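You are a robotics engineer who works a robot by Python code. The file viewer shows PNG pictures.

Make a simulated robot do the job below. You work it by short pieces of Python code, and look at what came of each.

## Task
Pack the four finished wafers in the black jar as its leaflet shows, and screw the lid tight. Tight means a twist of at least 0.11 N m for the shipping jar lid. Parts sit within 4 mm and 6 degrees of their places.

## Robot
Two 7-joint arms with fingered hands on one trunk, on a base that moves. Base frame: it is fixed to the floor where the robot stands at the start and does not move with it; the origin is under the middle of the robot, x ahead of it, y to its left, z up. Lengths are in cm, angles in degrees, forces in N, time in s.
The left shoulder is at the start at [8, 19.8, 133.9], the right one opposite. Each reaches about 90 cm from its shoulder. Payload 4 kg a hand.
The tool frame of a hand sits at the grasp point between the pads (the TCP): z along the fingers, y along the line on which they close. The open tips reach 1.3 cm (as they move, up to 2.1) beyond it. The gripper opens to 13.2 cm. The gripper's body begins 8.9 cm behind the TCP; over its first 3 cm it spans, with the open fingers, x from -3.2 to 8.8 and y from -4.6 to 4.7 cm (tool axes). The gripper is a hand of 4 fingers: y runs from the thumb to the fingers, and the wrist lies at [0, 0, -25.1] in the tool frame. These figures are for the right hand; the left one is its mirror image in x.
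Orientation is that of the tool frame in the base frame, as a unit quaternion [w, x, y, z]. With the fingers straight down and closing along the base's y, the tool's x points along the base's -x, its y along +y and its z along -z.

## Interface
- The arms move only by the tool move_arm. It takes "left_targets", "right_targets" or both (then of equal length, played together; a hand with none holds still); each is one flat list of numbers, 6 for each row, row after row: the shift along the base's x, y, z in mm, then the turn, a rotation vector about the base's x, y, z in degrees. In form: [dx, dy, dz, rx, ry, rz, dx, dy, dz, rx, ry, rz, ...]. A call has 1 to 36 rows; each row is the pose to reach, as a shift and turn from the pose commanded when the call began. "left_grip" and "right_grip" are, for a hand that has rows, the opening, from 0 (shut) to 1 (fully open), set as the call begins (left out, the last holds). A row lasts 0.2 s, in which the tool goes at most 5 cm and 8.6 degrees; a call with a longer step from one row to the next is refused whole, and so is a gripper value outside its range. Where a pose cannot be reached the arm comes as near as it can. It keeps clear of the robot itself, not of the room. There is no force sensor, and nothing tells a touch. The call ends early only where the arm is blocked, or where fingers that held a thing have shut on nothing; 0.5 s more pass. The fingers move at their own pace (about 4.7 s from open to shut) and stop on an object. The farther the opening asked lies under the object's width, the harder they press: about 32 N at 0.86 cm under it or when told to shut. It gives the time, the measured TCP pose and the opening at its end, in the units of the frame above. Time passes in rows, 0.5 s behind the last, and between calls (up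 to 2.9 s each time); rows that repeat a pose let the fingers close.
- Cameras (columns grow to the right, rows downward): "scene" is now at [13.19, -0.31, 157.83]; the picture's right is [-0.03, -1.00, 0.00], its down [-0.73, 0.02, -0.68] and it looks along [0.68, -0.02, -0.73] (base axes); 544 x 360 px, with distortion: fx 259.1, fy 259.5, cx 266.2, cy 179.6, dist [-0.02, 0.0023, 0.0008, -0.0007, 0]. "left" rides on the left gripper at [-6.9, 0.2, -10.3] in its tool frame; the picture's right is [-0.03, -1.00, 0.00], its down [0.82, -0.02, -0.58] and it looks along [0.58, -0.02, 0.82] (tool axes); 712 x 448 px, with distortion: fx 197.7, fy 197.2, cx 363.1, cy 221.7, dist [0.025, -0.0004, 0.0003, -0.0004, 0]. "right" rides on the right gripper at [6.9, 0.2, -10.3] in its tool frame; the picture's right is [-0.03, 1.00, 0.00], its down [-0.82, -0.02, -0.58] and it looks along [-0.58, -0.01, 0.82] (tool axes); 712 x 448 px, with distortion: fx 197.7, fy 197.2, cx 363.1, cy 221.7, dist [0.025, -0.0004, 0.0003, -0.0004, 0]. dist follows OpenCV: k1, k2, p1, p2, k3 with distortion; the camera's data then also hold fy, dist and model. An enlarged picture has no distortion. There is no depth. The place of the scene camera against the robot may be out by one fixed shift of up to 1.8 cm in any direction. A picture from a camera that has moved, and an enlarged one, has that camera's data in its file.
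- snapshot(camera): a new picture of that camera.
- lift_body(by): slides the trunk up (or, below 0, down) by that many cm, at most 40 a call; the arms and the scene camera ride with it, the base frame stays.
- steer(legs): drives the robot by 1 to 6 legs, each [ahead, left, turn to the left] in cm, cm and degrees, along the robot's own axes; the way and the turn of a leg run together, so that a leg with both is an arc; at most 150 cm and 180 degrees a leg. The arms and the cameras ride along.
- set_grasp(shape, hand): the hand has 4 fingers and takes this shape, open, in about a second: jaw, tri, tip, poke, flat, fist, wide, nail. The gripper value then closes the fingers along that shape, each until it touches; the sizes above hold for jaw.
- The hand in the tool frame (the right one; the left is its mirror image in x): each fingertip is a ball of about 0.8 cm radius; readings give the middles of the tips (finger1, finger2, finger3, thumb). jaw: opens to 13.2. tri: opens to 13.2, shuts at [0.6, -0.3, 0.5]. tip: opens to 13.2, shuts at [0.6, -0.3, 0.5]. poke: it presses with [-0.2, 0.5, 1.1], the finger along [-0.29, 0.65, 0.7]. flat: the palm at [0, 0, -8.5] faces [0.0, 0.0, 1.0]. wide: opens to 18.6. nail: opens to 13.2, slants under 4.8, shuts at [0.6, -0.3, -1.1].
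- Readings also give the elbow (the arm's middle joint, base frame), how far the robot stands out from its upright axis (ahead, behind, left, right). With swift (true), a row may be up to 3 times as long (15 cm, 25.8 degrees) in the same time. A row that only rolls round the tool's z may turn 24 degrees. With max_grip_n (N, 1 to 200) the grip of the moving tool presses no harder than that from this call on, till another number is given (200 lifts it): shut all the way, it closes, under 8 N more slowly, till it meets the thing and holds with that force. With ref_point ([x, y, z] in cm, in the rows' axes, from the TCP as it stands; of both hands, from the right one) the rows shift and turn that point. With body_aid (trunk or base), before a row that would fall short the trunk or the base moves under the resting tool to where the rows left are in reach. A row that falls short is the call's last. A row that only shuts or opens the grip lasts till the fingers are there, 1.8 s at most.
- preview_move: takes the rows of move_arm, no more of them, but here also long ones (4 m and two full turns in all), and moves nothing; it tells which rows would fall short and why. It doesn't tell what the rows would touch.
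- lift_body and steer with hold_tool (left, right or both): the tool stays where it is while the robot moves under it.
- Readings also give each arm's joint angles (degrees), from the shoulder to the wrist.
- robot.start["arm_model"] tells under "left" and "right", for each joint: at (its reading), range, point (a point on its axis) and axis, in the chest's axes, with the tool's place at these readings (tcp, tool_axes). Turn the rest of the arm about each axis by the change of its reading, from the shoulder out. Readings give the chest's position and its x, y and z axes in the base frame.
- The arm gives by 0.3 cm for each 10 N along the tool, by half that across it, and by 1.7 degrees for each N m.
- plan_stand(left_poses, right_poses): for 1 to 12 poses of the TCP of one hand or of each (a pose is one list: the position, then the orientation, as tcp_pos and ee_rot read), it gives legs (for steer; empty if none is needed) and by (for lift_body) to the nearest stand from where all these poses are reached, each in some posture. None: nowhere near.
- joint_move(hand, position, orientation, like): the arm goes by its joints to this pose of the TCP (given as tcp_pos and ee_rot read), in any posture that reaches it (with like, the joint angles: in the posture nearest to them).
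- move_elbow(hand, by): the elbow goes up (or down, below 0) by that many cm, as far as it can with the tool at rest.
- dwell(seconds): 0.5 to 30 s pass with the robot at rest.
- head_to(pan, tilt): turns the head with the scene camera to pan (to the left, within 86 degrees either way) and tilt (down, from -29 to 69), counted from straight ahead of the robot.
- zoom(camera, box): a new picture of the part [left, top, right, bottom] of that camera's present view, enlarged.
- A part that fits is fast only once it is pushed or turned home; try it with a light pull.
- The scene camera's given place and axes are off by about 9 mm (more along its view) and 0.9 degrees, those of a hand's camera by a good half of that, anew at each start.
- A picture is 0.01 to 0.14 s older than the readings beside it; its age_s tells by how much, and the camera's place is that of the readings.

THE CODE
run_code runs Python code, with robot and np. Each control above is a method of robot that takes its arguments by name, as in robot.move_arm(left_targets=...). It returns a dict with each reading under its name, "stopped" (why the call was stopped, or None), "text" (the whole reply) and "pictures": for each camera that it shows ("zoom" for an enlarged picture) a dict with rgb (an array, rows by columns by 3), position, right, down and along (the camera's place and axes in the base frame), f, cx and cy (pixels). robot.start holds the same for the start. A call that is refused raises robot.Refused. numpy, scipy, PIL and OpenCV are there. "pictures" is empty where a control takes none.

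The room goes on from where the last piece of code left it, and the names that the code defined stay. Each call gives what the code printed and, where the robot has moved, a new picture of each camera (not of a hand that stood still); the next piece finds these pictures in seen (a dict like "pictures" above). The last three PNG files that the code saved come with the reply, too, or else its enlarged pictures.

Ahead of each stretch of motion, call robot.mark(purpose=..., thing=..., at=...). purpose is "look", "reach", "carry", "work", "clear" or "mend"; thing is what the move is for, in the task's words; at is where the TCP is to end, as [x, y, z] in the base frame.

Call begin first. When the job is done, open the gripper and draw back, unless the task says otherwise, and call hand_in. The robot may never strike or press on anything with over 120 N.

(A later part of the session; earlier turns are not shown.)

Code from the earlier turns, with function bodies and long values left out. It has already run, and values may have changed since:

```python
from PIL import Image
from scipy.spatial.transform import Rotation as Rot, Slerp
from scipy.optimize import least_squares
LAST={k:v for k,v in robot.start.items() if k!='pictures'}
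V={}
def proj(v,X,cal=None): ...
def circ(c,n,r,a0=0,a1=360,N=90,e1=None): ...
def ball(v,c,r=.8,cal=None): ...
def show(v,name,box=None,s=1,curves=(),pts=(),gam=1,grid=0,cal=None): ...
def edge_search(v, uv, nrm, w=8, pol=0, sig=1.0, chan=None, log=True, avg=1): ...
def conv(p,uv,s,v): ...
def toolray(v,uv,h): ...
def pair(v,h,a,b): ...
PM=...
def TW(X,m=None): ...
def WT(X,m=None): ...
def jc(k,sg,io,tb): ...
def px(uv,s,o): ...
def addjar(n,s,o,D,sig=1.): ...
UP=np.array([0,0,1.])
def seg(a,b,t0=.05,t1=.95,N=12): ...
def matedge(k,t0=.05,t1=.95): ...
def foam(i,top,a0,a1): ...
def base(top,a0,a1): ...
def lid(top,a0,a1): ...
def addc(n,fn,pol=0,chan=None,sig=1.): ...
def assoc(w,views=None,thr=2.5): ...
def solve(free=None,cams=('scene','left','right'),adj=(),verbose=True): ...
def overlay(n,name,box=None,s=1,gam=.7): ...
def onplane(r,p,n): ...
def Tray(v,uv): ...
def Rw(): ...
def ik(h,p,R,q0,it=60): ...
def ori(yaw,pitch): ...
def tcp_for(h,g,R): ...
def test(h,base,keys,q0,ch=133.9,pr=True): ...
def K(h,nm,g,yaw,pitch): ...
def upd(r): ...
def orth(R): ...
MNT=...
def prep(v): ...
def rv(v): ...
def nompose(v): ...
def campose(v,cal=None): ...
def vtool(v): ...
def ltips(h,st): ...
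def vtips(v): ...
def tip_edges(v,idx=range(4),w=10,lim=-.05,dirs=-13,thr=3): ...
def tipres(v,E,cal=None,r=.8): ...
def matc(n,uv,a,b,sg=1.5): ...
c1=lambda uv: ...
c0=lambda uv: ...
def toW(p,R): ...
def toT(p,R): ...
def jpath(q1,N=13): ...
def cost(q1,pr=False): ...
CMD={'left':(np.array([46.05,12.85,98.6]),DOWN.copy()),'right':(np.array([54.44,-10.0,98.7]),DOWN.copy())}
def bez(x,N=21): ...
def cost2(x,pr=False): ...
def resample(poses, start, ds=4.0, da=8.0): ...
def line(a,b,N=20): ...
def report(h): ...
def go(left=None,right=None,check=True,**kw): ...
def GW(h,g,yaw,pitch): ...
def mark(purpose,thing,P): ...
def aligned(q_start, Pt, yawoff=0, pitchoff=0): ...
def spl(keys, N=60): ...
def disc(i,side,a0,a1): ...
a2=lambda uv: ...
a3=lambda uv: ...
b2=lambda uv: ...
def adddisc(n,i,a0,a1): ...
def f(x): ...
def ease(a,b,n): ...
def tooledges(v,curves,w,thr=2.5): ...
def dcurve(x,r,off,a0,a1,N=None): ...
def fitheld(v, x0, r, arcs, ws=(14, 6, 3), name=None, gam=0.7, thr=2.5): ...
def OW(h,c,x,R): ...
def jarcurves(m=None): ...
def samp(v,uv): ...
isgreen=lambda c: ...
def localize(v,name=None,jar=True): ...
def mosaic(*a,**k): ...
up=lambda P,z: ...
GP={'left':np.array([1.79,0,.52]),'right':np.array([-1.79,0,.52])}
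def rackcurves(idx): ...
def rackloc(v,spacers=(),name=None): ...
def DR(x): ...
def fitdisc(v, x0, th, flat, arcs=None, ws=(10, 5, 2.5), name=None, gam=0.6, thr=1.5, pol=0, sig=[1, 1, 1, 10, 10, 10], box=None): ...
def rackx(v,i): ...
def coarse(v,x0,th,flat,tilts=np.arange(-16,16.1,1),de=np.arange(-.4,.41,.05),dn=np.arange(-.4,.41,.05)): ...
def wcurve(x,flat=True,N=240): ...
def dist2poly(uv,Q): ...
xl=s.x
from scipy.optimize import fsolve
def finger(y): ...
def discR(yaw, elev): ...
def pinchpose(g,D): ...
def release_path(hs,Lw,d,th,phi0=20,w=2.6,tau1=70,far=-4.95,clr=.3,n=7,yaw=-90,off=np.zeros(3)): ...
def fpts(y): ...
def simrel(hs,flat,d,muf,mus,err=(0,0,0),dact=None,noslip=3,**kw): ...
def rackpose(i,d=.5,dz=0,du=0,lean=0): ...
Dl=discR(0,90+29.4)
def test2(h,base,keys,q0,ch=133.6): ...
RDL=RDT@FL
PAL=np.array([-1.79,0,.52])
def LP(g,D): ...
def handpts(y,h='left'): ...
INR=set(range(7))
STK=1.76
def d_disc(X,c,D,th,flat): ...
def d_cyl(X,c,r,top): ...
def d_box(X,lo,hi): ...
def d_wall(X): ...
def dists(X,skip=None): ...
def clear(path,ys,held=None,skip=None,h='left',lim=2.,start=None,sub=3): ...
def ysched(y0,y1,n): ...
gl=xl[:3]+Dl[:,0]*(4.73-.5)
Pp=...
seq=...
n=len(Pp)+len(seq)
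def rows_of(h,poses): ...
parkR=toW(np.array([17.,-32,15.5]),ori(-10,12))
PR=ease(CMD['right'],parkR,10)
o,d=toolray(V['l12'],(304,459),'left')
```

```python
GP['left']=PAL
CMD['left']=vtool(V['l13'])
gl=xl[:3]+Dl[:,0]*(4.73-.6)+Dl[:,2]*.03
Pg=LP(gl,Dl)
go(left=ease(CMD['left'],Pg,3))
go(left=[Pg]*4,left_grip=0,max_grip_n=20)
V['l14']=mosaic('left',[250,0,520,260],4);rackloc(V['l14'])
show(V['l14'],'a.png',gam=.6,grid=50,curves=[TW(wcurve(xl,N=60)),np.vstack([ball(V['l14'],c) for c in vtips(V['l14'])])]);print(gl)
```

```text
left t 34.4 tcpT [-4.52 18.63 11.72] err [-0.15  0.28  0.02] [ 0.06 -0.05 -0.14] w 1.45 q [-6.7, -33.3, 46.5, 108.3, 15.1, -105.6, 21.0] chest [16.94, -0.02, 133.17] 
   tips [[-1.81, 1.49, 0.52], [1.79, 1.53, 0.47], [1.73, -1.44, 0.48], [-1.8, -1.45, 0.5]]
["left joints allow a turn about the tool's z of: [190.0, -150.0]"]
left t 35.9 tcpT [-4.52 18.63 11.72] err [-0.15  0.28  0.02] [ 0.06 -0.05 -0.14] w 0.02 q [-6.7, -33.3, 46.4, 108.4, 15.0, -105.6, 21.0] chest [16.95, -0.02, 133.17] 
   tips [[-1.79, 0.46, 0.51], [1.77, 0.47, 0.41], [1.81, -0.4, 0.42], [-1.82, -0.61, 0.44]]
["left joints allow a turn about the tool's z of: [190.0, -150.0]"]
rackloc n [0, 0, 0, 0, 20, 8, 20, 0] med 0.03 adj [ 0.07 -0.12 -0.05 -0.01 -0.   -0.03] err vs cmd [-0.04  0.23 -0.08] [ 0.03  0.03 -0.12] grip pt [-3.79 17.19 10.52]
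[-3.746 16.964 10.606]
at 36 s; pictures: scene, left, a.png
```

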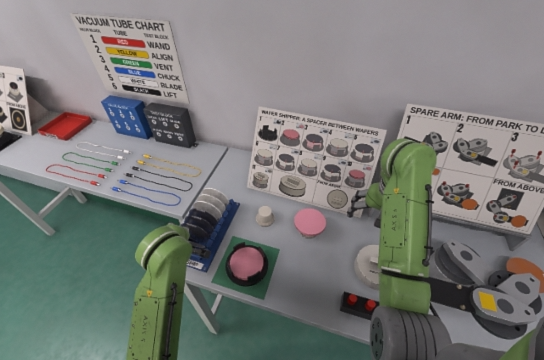

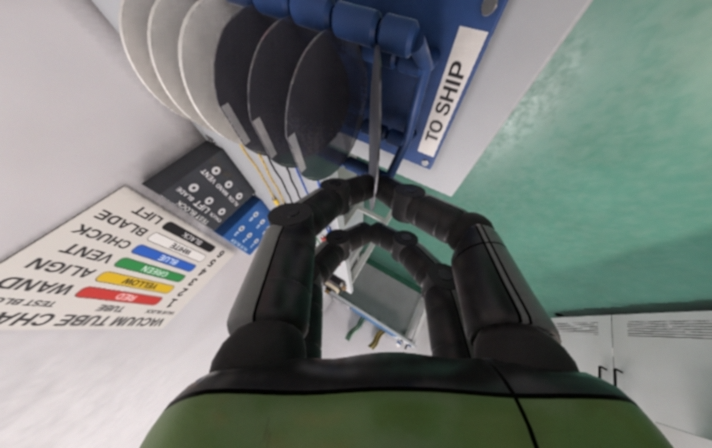

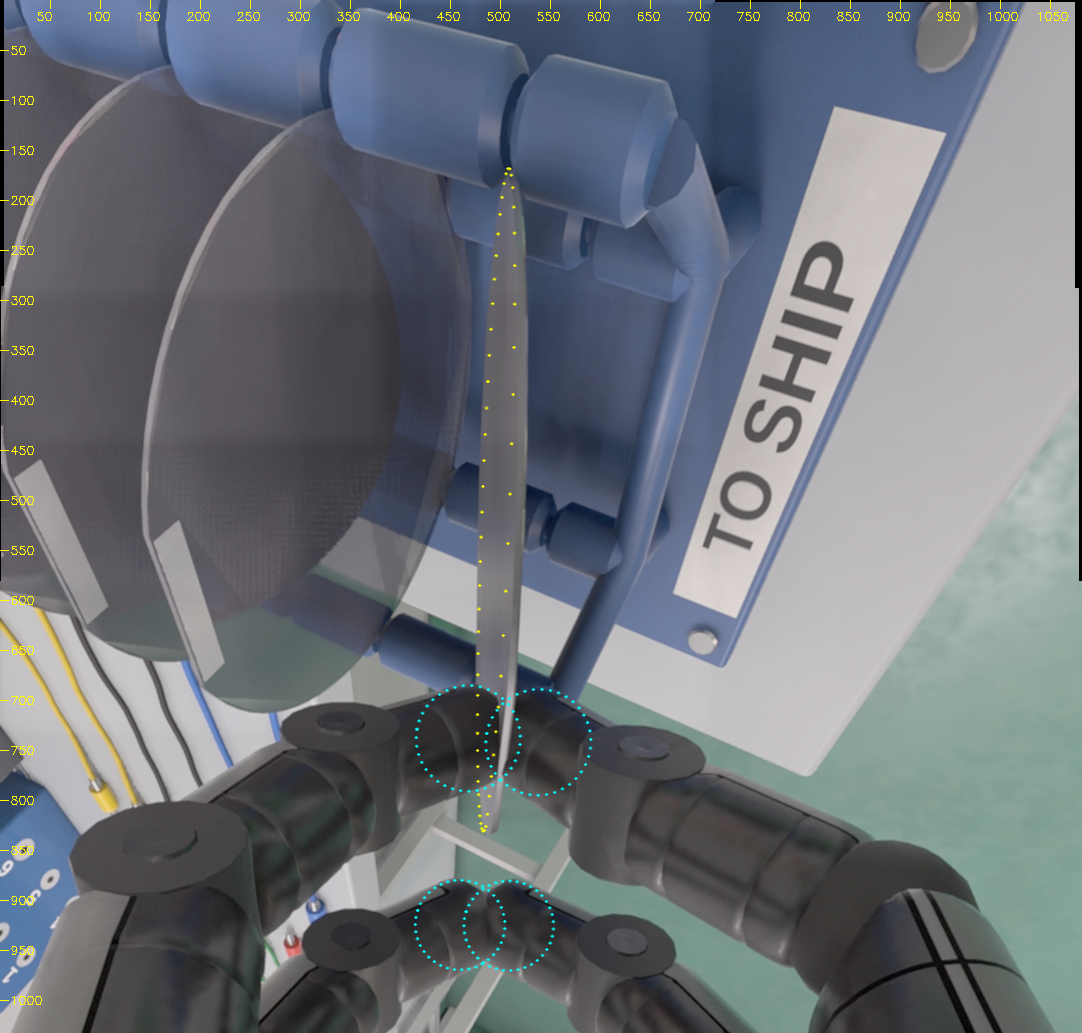

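```python
def sh(P_,dT): return (P_[0]+Rw()@np.array(dT,float),P_[1])
mark('carry','first wafer',LP([0,-3.7,4.9],discR(-90,20)))
za=mosaic('left',[310,20,440,220],4)
go(left=[sh(Pg,Dl[:,0]*.3),sh(Pg,Dl[:,0]*.8)])
zb_=mosaic('left',[310,20,440,220],4)
def side(vs,name,box=None,gam=.55,s=1):
    ims=[show(v,None,box,s,gam=gam,grid=50) for v in vs];hh=min(i.shape[0] for i in ims);Image.fromarray(np.hstack([i[:hh] for i in ims])).save(name)
side([za,zb_],'a.png')
```

```text
left t 36.6 tcpT [-4.78 18.54 12.38] err [-0.03  0.19 -0.02] [ 0.06 -0.05 -0.14] w 0.02 q [-6.6, -34.0, 47.4, 109.3, 15.8, -107.0, 21.2] chest [16.93, -0.02, 133.18] 
   tips [[-1.79, 0.46, 0.51], [1.77, 0.47, 0.41], [1.81, -0.4, 0.42], [-1.82, -0.61, 0.44]]
["left joints allow a turn about the tool's z of: [190.0, -150.0]"]
at 37 s; pictures: scene, left, a.png
```

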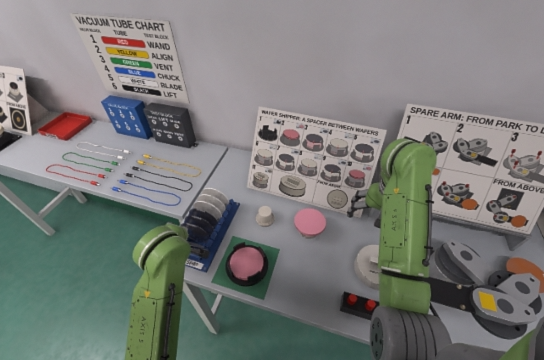

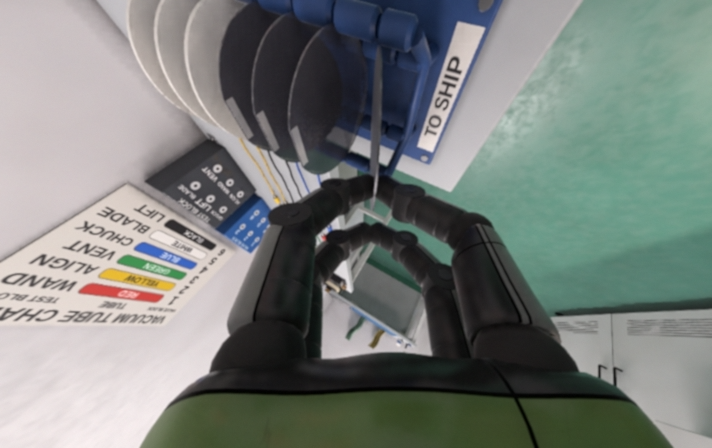

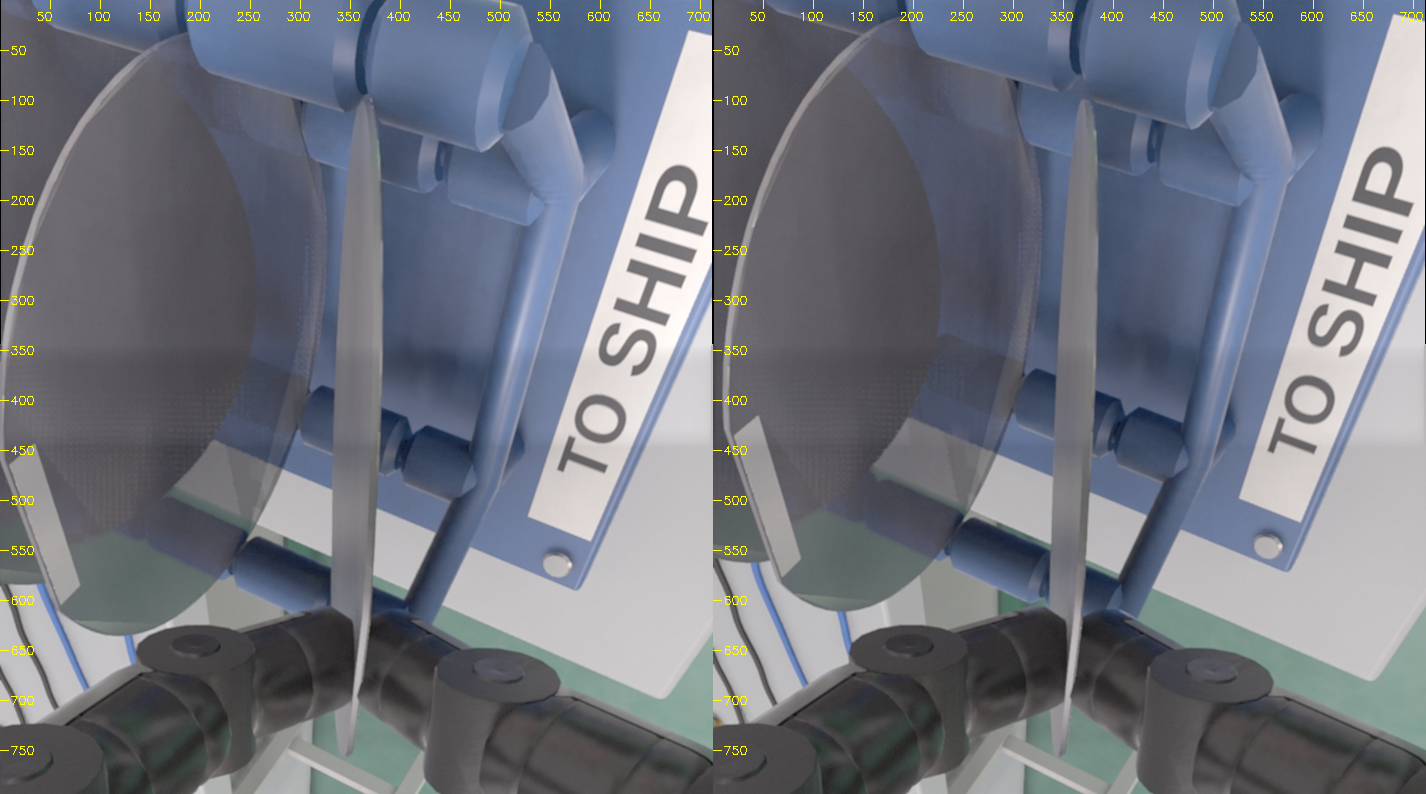

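```python
def CP(c,yaw,elev,gm,gs=0): D=discR(yaw,elev);return LP(np.array(c,float)+D@[gm,gs,0],D)
def heldpts(gm,gs=0,flat=True,droop=0):
    B=np.vstack([circ([0,0,0],UP,5,0,360,72),circ([0,0,0],UP,3,0,360,24)])
    if flat: B[:,0]=np.minimum(B[:,0],4.73)
    return PAL+((B-[gm,gs,0])@rv([0,-droop,0]).T)@RDL
gm,gs=4.05,.2
keys=[CMD['left']]+[CP(*k,gm,gs) for k in(([-2.85,16.8,9.3],0,118),([-3.4,15.5,12],-3,110),([-3,10,13.5],-25,97),([-1.2,3.5,12.3],-65,78),([0,.3,10],-87,50),([0,0,8],-90,20))]
Pp=resample(spl(keys),CMD['left'],2.2,6.5);print(len(Pp))
clear(Pp,.55,heldpts(gm,gs),skip=0);clear(Pp[-8:],.55,heldpts(gm,gs,droop=12),skip=0,start=Pp[-9])
go(left=Pp);INR.discard(0)
V['l15']=mosaic('left',[200,0,560,260],4)
V['s5']=mosaic('scene',[205,228,310,305],6)
show(V['l15'],'a.png',gam=.55,grid=50);show(V['s5'],'b.png',s=2,gam=.55,grid=50);
```

```text
24
clearance [((0.29, 0), ('held', 'rail')), ((1.9, 0), ('held', 'd1'))]
clearance [((1.33, 7), ('held', 'wall'))]
left t 42.5 tcpT [ 1.62 -4.66  9.66] err [ 0.04  0.32 -0.15] [-0.05  0.02 -0.25] w 0.02 q [-62.0, -3.2, 32.6, 64.6, -25.0, -130.8, -33.1] chest [17.02, -0.2, 133.6] 
   tips [[-1.79, 0.46, 0.51], [1.77, 0.47, 0.41], [1.81, -0.4, 0.42], [-1.84, -0.51, 0.43]]
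["left joints allow a turn about the tool's z of: [140.0, -200.0]"]
at 43 s; pictures: scene, left, a.png, b.png
```

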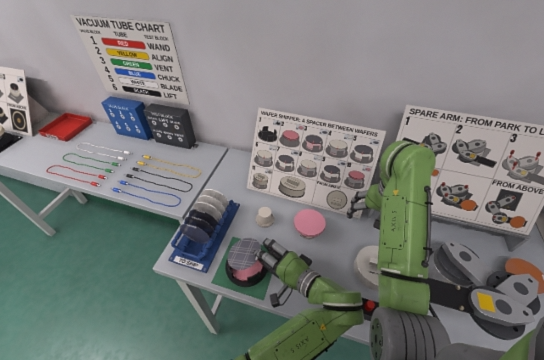

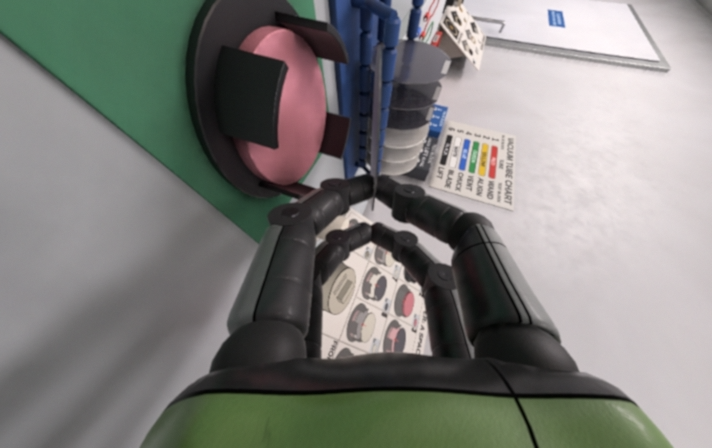

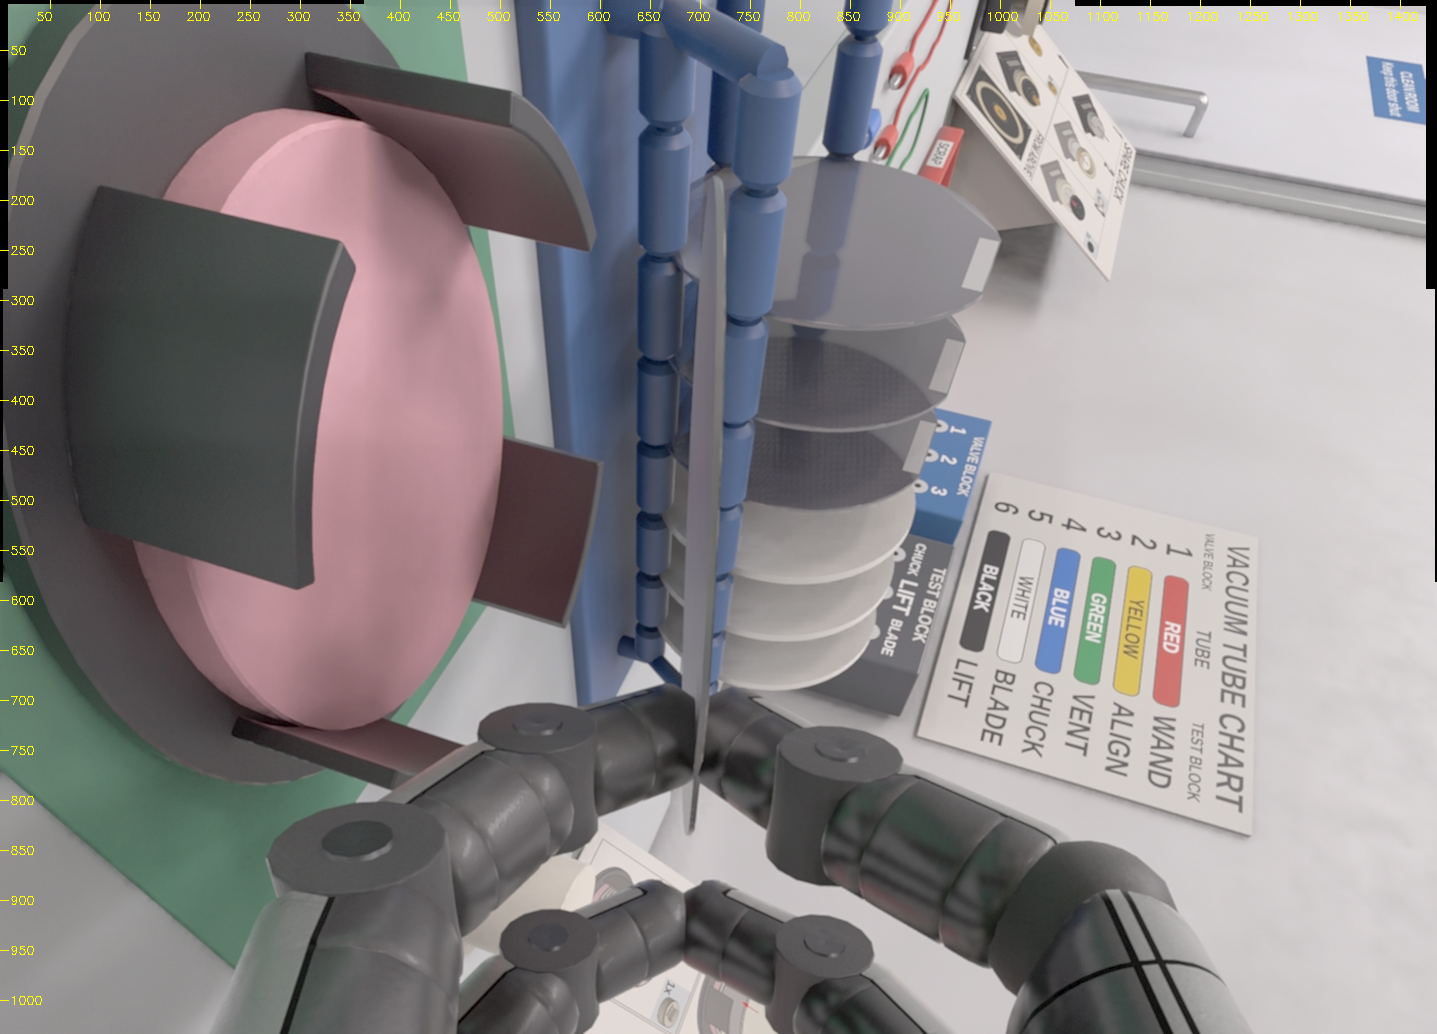

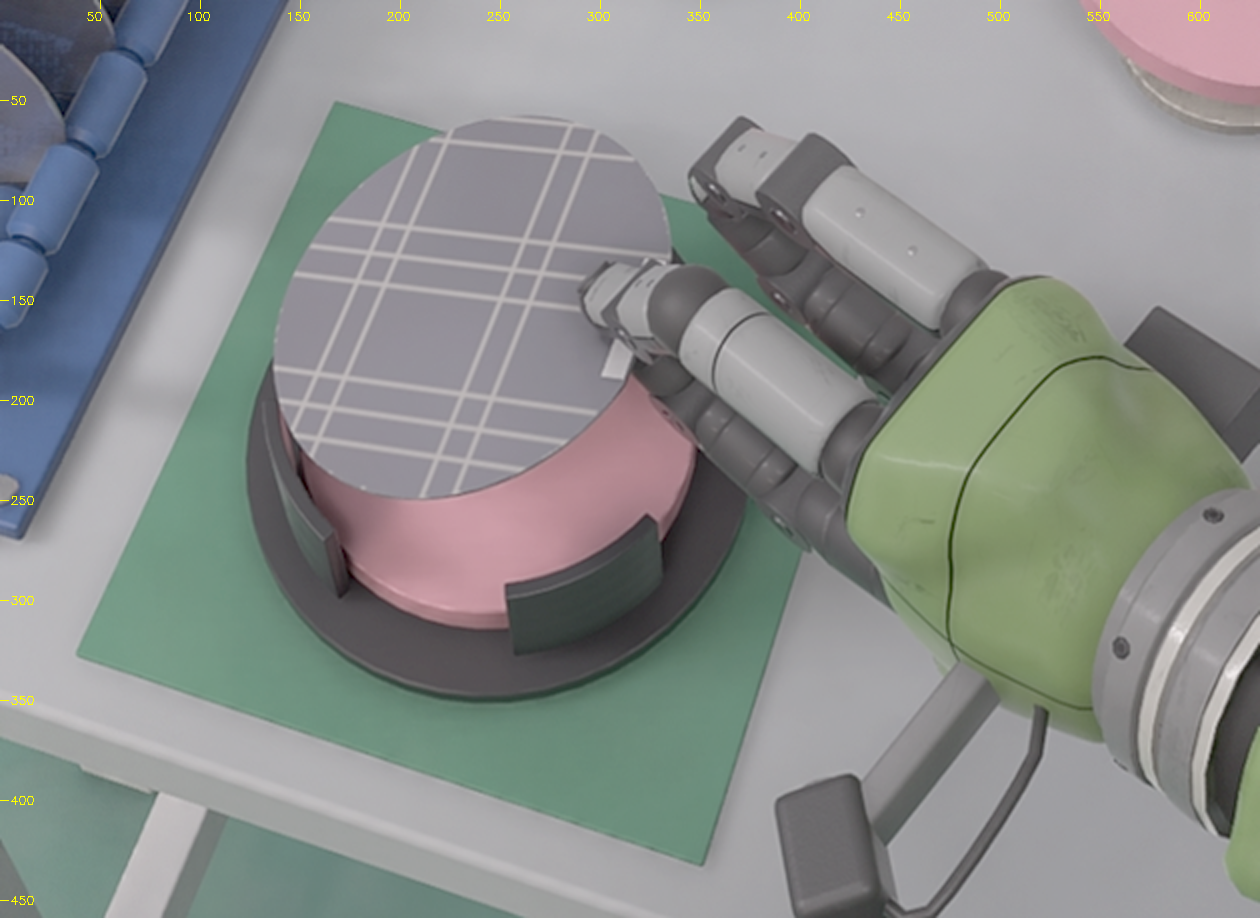

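```python
def wallref(v,jarfree=False,name=None):
    # refine a hand view on the jar's wall edges
    def cs():
        L=[]
        for k in range(4):
            a=45+90*k+PM['jy']
            for io in 'io':
                L.append(circ([PM['ju'],PM['jv'],PM['hw']],UP,PM['r'+io],a-18,a+18,10))
                for sg in(1,-1): L.append(seg(jc(k,sg,io,'b')(PM),jc(k,sg,io,'t')(PM),.1,.92,9))
        return [TW(c) for c in L]
    Cs=cs();a0=v['adj'].copy()
    for w in(5,2.5):
        E=[]
        for cu in Cs:
            uv=proj(v,cu);tg=np.gradient(uv,axis=0);n=np.c_[tg[:,1],-tg[:,0]];n/=np.linalg.norm(n,axis=1)[:,None];e,m=edge_search(v,uv,n,w)
            dark=np.minimum(samp(v,e-3*n).max(1),samp(v,e+3*n).max(1))<60;E.append((e,n,(m>7)&dark))
        def f(x):
            v['adj']=x;return np.concatenate([np.sum((proj(v,cu)-e)*n,1)[ok] for cu,(e,n,ok) in zip(Cs,E)]+[(x-a0)/[.03,.03,.03,.03,.03,.03]])
        s=least_squares(f,v['adj'],loss='cauchy',f_scale=.8,x_scale=.1);f(s.x)
    print('wallref n',len(s.fun)-6,'med',np.median(np.abs(s.fun)).round(2),'change',(s.x-a0).round(2))
    if name: show(v,name,gam=.55,curves=[np.vstack(Cs)],pts=np.vstack([e[ok] for e,n,ok in E]))
def fitheld2(vs,vl,th,flat,gm,gs,name=None,arcs=((35,325),)):
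    p,R=toT(*vtool(vl));T=ltips('left',vl['state']);g=p+R@np.array([-1.79,(T[0,1]+T[3,1])/4,.47]);D0=R@RDL.T;o=WT(campose(vs)[0])
    def model(x): D=D0@rv([x[3],x[4],0]);return g-D@x[:3],D
    x=np.array([gm,gs,0,0,0.]);x0=x.copy();c,D=model(x);ol=D.T@(o-c)
    B=np.vstack([circ([0,0,0],UP,4.99,a,b,int((b-a)/2.5)) for a,b in arcs]);B[:,2]=np.where(np.sum((ol[:2]-B[:,:2])*B[:,:2],1)>0,-th/2,th/2)
    for w in(9,4,2):
        c,D=model(x);uv=proj(vs,TW(c+B@D.T));tg=proj(vs,TW(c+B@rv([0,0,1]).T@D.T))-uv;n=np.c_[tg[:,1],-tg[:,0]];n/=np.linalg.norm(n,axis=1)[:,None];e,m=edge_search(vs,uv,n,w);ok=m>2
        def f(y): c,D=model(y);return np.r_[np.sum((proj(vs,TW(c+B@D.T))-e)*n,1)[ok],(y-x0)/[1,1,.01,3,3]]
        s=least_squares(f,x,loss='cauchy',f_scale=max(.6,w/5));x=s.x
    c,D=model(x)
    print('held: pinch in disc',x[:3].round(2),'tilt',x[3:].round(1),'n',ok.sum(),'med',np.median(np.abs(s.fun)).round(2),'centre',c.round(2),'m',D[:,0].round(3),'s',D[:,1].round(3),'far edge',(c-5*D[:,0]-th/2*D[:,2]).round(2))
    if name: show(vs,name,s=2,gam=.55,curves=[TW(c+circ([0,0,0],UP,5,0,360,73).clip(None,[4.73 if flat else 9,9,9])@D.T)]+jarcurves()[:1],pts=e[ok])
    return R.T@(c-p),R.T@D
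def look(th,flat,gm,gs,**k):
    vl=mosaic('left',[0,0,450,275],3);vs=mosaic('scene',[207,232,297,302],6)
    jx=localize(vs);localize(vl,jar=False);wallref(vl)
    ct,Dt=fitheld2(vs,vl,th,flat,gm,gs,'b.png',**k);p,R=vtool(vl)
    show(vl,'a.png',gam=.55,curves=[p+(ct+circ([0,0,0],UP,5,0,360,73).clip(None,[4.73 if flat else 9,9,9])@Dt.T)@R.T]+jarcurves()[:1]+[TW(circ([0,0,STK],UP,4.95))])
    return vl,ct,Dt
vl,ct,Dt=look(.12,True,gm,gs)
```

```text
Traceback (most recent call last):
  File "code61", line 42, in <module>
    vl,ct,Dt=look(.12,True,gm,gs)
             ~~~~^^^^^^^^^^^^^^^^
  File "code61", line 38, in look
    jx=localize(vs);localize(vl,jar=False);wallref(vl)
  File "code36", line 21, in localize
    p,R=vtool(v);h=v['cam']
        ~~~~~^^^
  File "code17", line 18, in vtool
    o,Rc=nompose(v);t,Rm=MNT[v['cam']];R=Rc@Rm.T;return o-R@t,R
                         ~~~^^^^^^^^^^
KeyError: 'scene'
at 43 s; pictures: 331_zoom.png, 332_zoom.png, 333_zoom.png
```

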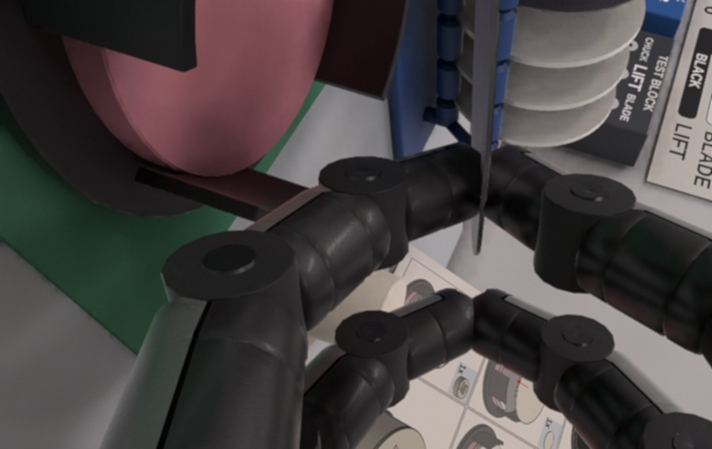

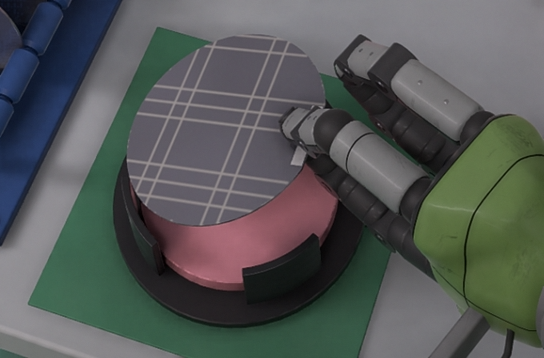

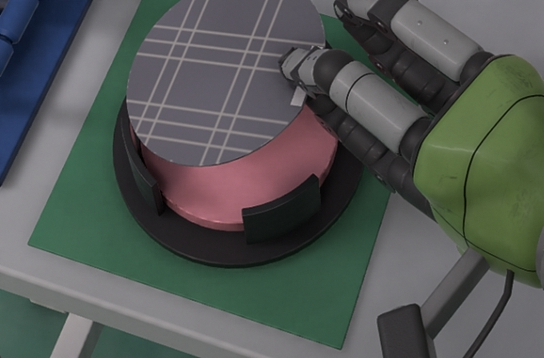

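```python
MNT['scene']=(np.zeros(3),np.eye(3));CMD['scene']=nompose(V['s1'])
vl,ct,Dt=look(.12,True,gm,gs)
```

```text
loc n [11, 50, 49, 25, 60] med 0.05 adj [ 0.02 -0.05  0.04  0.02 -0.01  0.  ] jar [0.04 0.01] err vs cmd [-0.   -0.26 -0.28] [ 0.12 -0.03 -0.01]
loc n [18, 12, 0, 44, 46] med 0.19 adj [-0.19  0.02  0.   -0.01 -0.18 -0.2 ] jar [0.   0.01] err vs cmd [-0.18  0.16 -0.13] [ 0.06 -0.17 -0.42]
wallref n 105 med 0.33 change [ 0.06  0.02  0.01  0.   -0.   -0.01]
held: pinch in disc [ 4.08  0.13 -0.  ] tilt [0.7 0.8] n 114 med 0.23 centre [-0.04  0.21  7.95] m [-0.008 -0.944  0.328] s [ 1.    -0.003  0.014] far edge [-0.    4.92  6.25]
at 43 s; pictures: b.png, a.png
```

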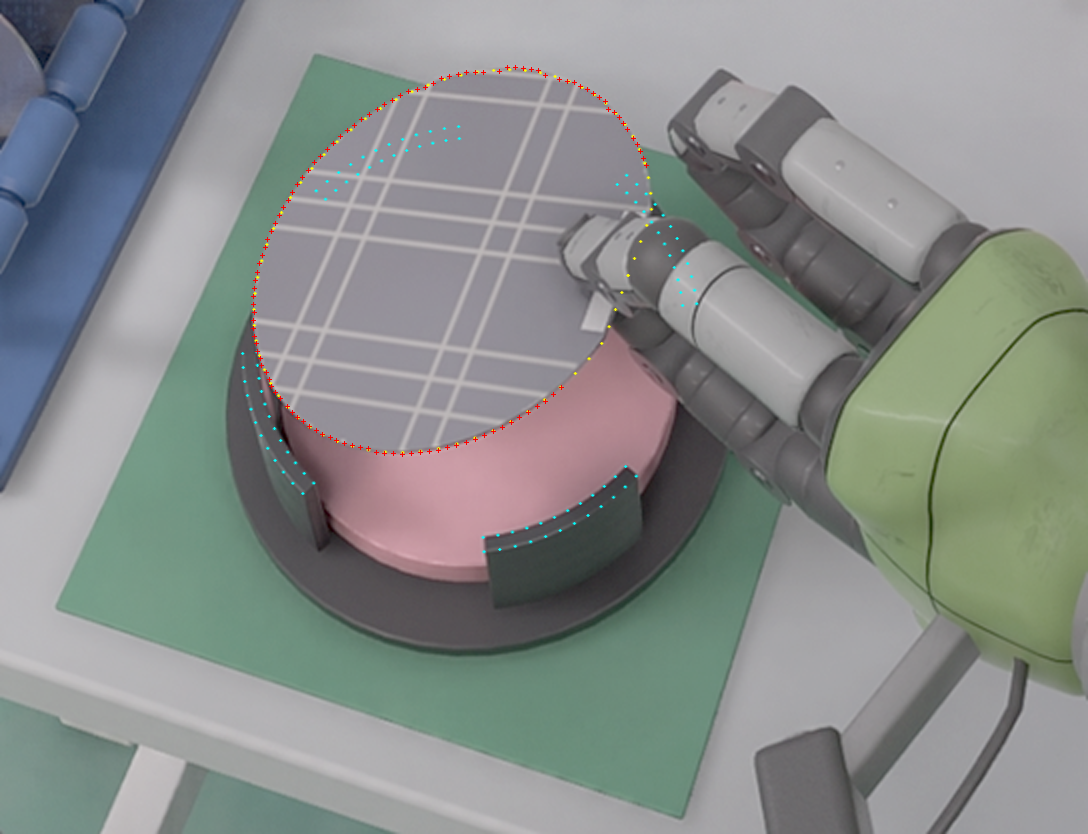

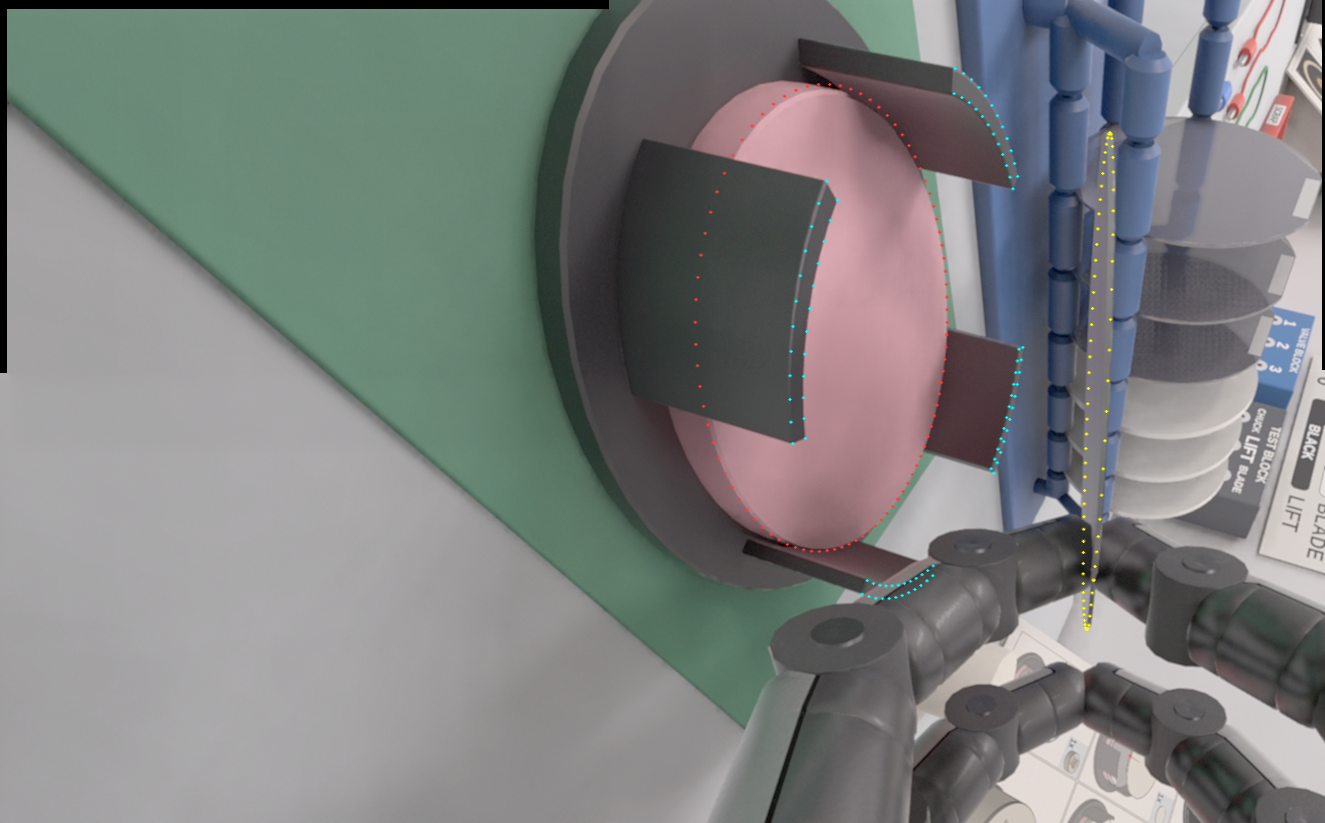

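```python
def placepose(ct,Dt,th,E,elev=20):
    D=discR(-90,elev);R=D@Dt.T;c=np.array(E,float)+5*D[:,0]+th/2*D[:,2];return c-R@ct,R
def rollpath(P0,E,Lw,d,phi0=20,w=2.6,tau1=72,clr=.3,n=8):
    mh=np.array([0,-1.,0]);E=np.array(E,float);yb=.8+w/2;B=np.array([-1.79,yb,.5]);b0=P0[0]+P0[1]@B;out=[];err0=None;hs=E[2]
    for t in np.linspace(0,1,n+1):
        tau=phi0+(tau1-phi0)*t;z=(b0[2]-hs)+(.8+clr-(b0[2]-hs))*min(1,2*t)
        def bc(phi):
            rel=np.radians(tau-phi);s=min(Lw,Lw-d+.75*rel);a=np.radians(phi)+max(0,rel-d/.75);ph=np.radians(phi)
            return np.array([s*np.cos(ph)+.75*np.sin(a),s*np.sin(ph)-.75*np.cos(a)])
        ph=fsolve(lambda p:bc(p[0])[1]-z,[10])[0];Y=bc(ph)[0]
        if err0 is None: err0=(b0-E)@mh-Y;continue
        b=E+mh*(Y+err0*(1-t)-.03*t)+[0,0,z];b[0]=b0[0];R=rv([-(tau-phi0),0,0])@P0[1];out.append(toW(b-R@B,R))
    for dy,dz,dt in((.25,0,3),(.6,.03,5),(1.0,.1,6)): R=rv([-(tau1+dt-phi0),0,0])@P0[1];out.append(toW(b+mh*dy+[0,0,dz]-R@B,R))
    print('lower tip',b0.round(2),'->',b.round(2))
    return out
CMD['left']=vtool(vl)
E=np.array([0.01,4.93,STK+.02])
P0T=placepose(ct,Dt,.12,E+[0,0,.06]);P0=toW(*P0T)
Pp=[up(P0,z) for z in(3.9,3.1,2.2,1.3,.6,.2,0)]
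hp=ct+circ([0,0,0],UP,5,0,360,144).clip(None,[4.73,9,9])@Dt.T
clear(Pp,.55,hp)
PRl=rollpath(P0T,E,9.73,.65);clear([P0]+PRl,2.1,start=P0)
go(left=Pp)
vl,ct2,Dt2=look(.12,True,4.08,.13,arcs=((35,195),(250,325)))
```

```text
clearance [((0.1, 3), ('held', 'wall')), ((0.14, 6), ('held', 'stack')), ((0.3, 6), ('hand', 'wall')), ((1.12, 6), ('hand', 'stack')), ((1.14, 6), ('held', 'flange')), ((1.18, 6), ('hand', 'pins')), ((1.8, 6), ('held', 'table')), ((1.89, 6), ('hand', 'flange'))]
lower tip [ 0.12 -4.3   3.02] -> [ 0.12 -4.89  2.88]
clearance [((0.07, 0), ('hand', 'stack')), ((0.07, 8), ('hand', 'wall')), ((0.51, 0), ('hand', 'flange')), ((1.17, 0), ('hand', 'table')), ((1.18, 0), ('hand', 'pins'))]
left t 44.4 tcpT [ 1.6  -4.61  5.55] err [0.06 0.1  0.15] [-0.08  0.27  0.56] w 0.02 q [-61.5, -0.2, 28.6, 59.1, -24.6, -127.4, -29.0] chest [17.02, -0.18, 133.6] 
   tips [[-1.79, 0.46, 0.51], [1.77, 0.47, 0.41], [1.81, -0.4, 0.42], [-1.84, -0.51, 0.43]]
["left joints allow a turn about the tool's z of: [140.0, -200.0]"]
loc n [38, 50, 49, 21, 62] med 0.08 adj [ 0.03 -0.09  0.04  0.05  0.    0.  ] jar [ 0.04 -0.  ] err vs cmd [ 0.01 -0.28 -0.28] [ 0.14 -0.01 -0.  ]
loc n [0, 5, 0, 19, 25] med 0.19 adj [-0.03  0.04 -0.16  0.07 -0.   -0.13] jar [0.   0.01] err vs cmd [0.01 0.08 0.02] [0.   0.27 0.47]
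wallref n 90 med 0.42 change [ 0.    0.    0.03  0.01 -0.01 -0.03]
held: pinch in disc [ 4.08  0.08 -0.  ] tilt [0.5 0.5] n 94 med 0.24 centre [0.02 0.32 3.65] m [ 0.009 -0.938  0.347] s [ 1.     0.007 -0.007] far edge [-0.02  4.99  1.86]
at 44 s; pictures: scene, left, b.png, a.png
```

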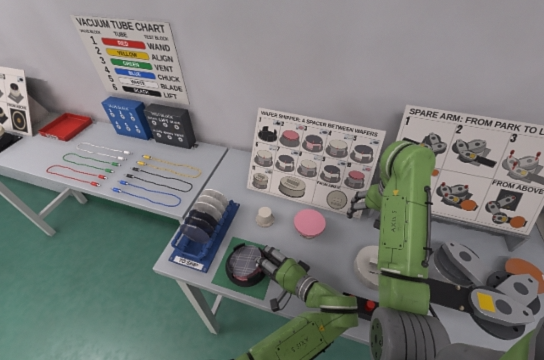

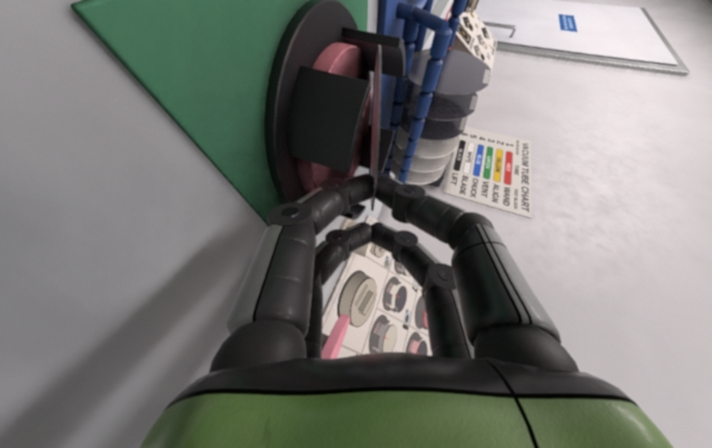

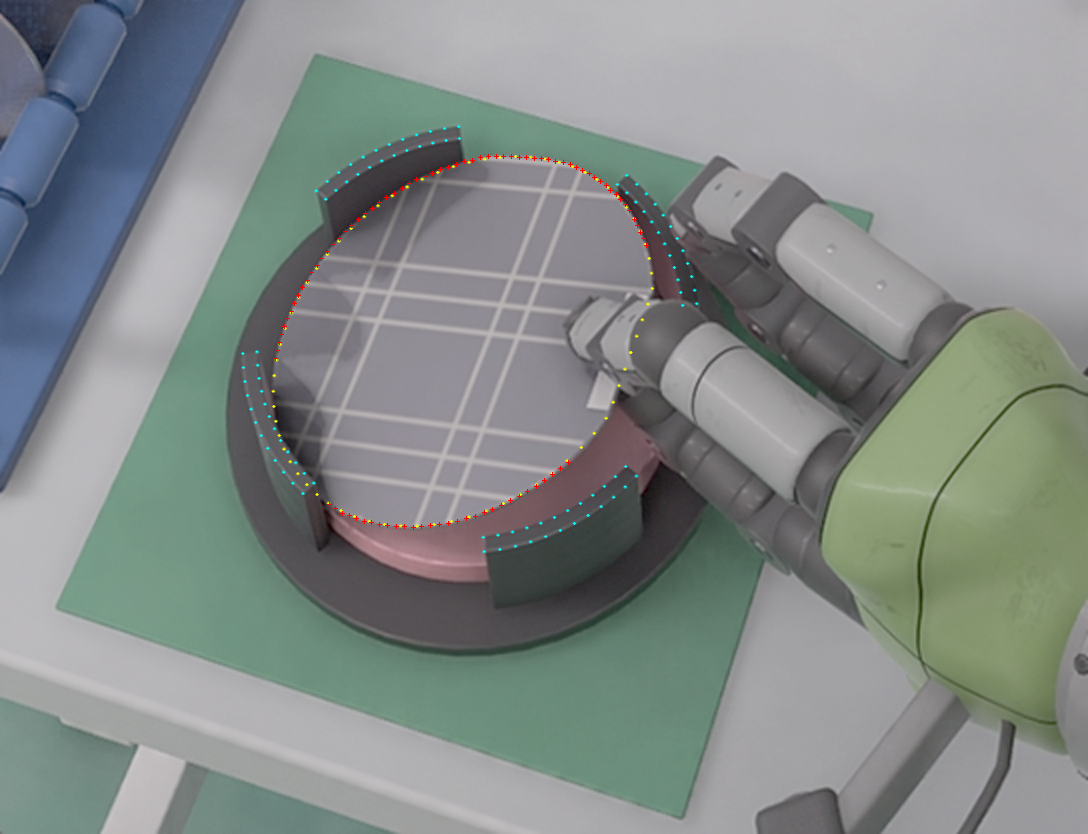

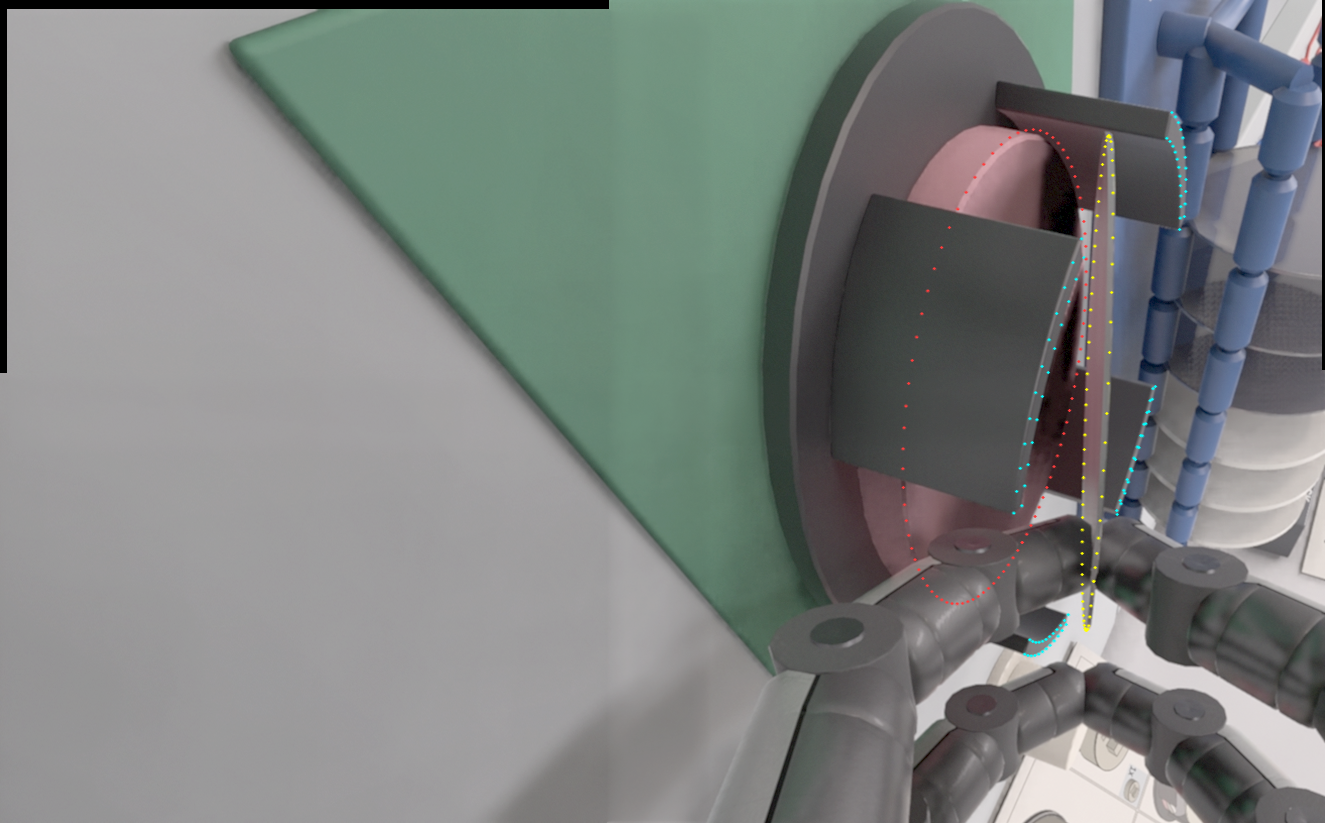

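```python
def rollpath(P0,E,Lw,d,phi0=20,w=2.35,tau1=72,clr=.3,n=8,push=.03):
    mh=np.array([0,-1.,0]);E=np.array(E,float);yb=.8+w/2;B=np.array([-1.79,yb,.5]);b0=P0[0]+P0[1]@B;out=[];err0=None;hs=E[2]
    for t in np.linspace(0,1,n+1):
        tau=phi0+(tau1-phi0)*t;z=(b0[2]-hs)+(.8+clr-(b0[2]-hs))*min(1,2*t)
        def bc(phi):
            rel=np.radians(tau-phi);s=min(Lw,Lw-d+.75*rel);a=np.radians(phi)+max(0,rel-d/.75);ph=np.radians(phi)
            return np.array([s*np.cos(ph)+.75*np.sin(a),s*np.sin(ph)-.75*np.cos(a)])
        ph=fsolve(lambda p:bc(p[0])[1]-z,[10])[0];Y=bc(ph)[0]
        if err0 is None: err0=(b0-E)@mh-Y;continue
        b=E+mh*(Y+err0*(1-t)-push*t)+[0,0,z];b[0]=b0[0]-.04*t;X=rv([0,-4*t,-5*t]);R=X@rv([-(tau-phi0),0,0])@P0[1];out.append(toW(b-R@B,R))
    for dy,dz,dt in((.25,0,2),(.6,.03,3),(1.0,.1,3)): R=X@rv([-(tau1+dt-phi0),0,0])@P0[1];out.append(toW(b+mh*dy+[0,0,dz]-R@B,R))
    print('lower tip',b0.round(2),'->',b.round(2))
    return out
CMD['left']=vtool(vl)
P0T=placepose(ct2,Dt2,.12,E+[0,0,.03]);P0=toW(*P0T)
PRl=rollpath(P0T,E,9.73,.65);clear([P0]+PRl,.8+2.35/2,start=P0)
mark('clear','first wafer',PRl[-1])
go(left=[P0]*4,left_grip=2.35/13.2)
va=mosaic('left',[220,0,457,250],3)
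go(left=PRl)
vb=mosaic('left',[220,0,457,250],3);side([va,vb],'a.png')
vs=mosaic('scene',[207,232,297,302],6);localize(vs)
def stackcurve(z,flat): return TW(circ([0,0,0],UP,5,0,360,73).clip(None,[4.73 if flat else 9,9,9])@discR(-90,0).T+[0,0,z])
show(vs,'b.png',s=2,gam=.55,curves=[stackcurve(STK+.12,True)]+jarcurves()[:1]);
```

```text
lower tip [ 0.09 -4.25  3.1 ] -> [ 0.05 -4.89  2.88]
clearance [((0.12, 0), ('hand', 'stack')), ((0.26, 8), ('hand', 'wall')), ((0.58, 0), ('hand', 'flange')), ((1.02, 0), ('hand', 'pins')), ((1.24, 0), ('hand', 'table'))]
left t 45.7 tcpT [ 1.44 -4.73  5.29] err [-0.06 -0.01 -0.08] [-0.06  0.07 -0.02] w 2.46 q [-61.9, -0.4, 28.4, 59.0, -25.3, -126.9, -28.8] chest [17.02, -0.18, 133.6] 
   tips [[-1.78, 2.01, 0.52], [1.72, 1.87, 0.51], [1.78, -1.85, 0.45], [-1.71, -1.91, 0.48]]
["left joints allow a turn about the tool's z of: [140.0, -200.0]"]
left t 48.2 tcpT [ 1.51 -4.44  4.75] err [ 0.04 -0.01 -0.02] [ 0.21 -0.03  0.11] w 2.32 q [-40.4, -26.0, 43.4, 93.1, 10.9, -101.0, -50.4] chest [16.94, -0.09, 133.63] 
   tips [[-1.78, 2.01, 0.52], [1.79, 1.97, 0.53], [1.78, -1.85, 0.45], [-1.8, -1.94, 0.55]]
["left joints allow a turn about the tool's z of: [120.0, -220.0]"]
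loc n [43, 50, 16, 6, 36] med 0.02 adj [ 0.02 -0.02  0.01  0.01 -0.01 -0.02] jar [ 0.   -0.03] err vs cmd [-0.05 -0.17 -0.31] [ 0.09 -0.05 -0.03]
at 48 s; pictures: scene, left, a.png, b.png
```

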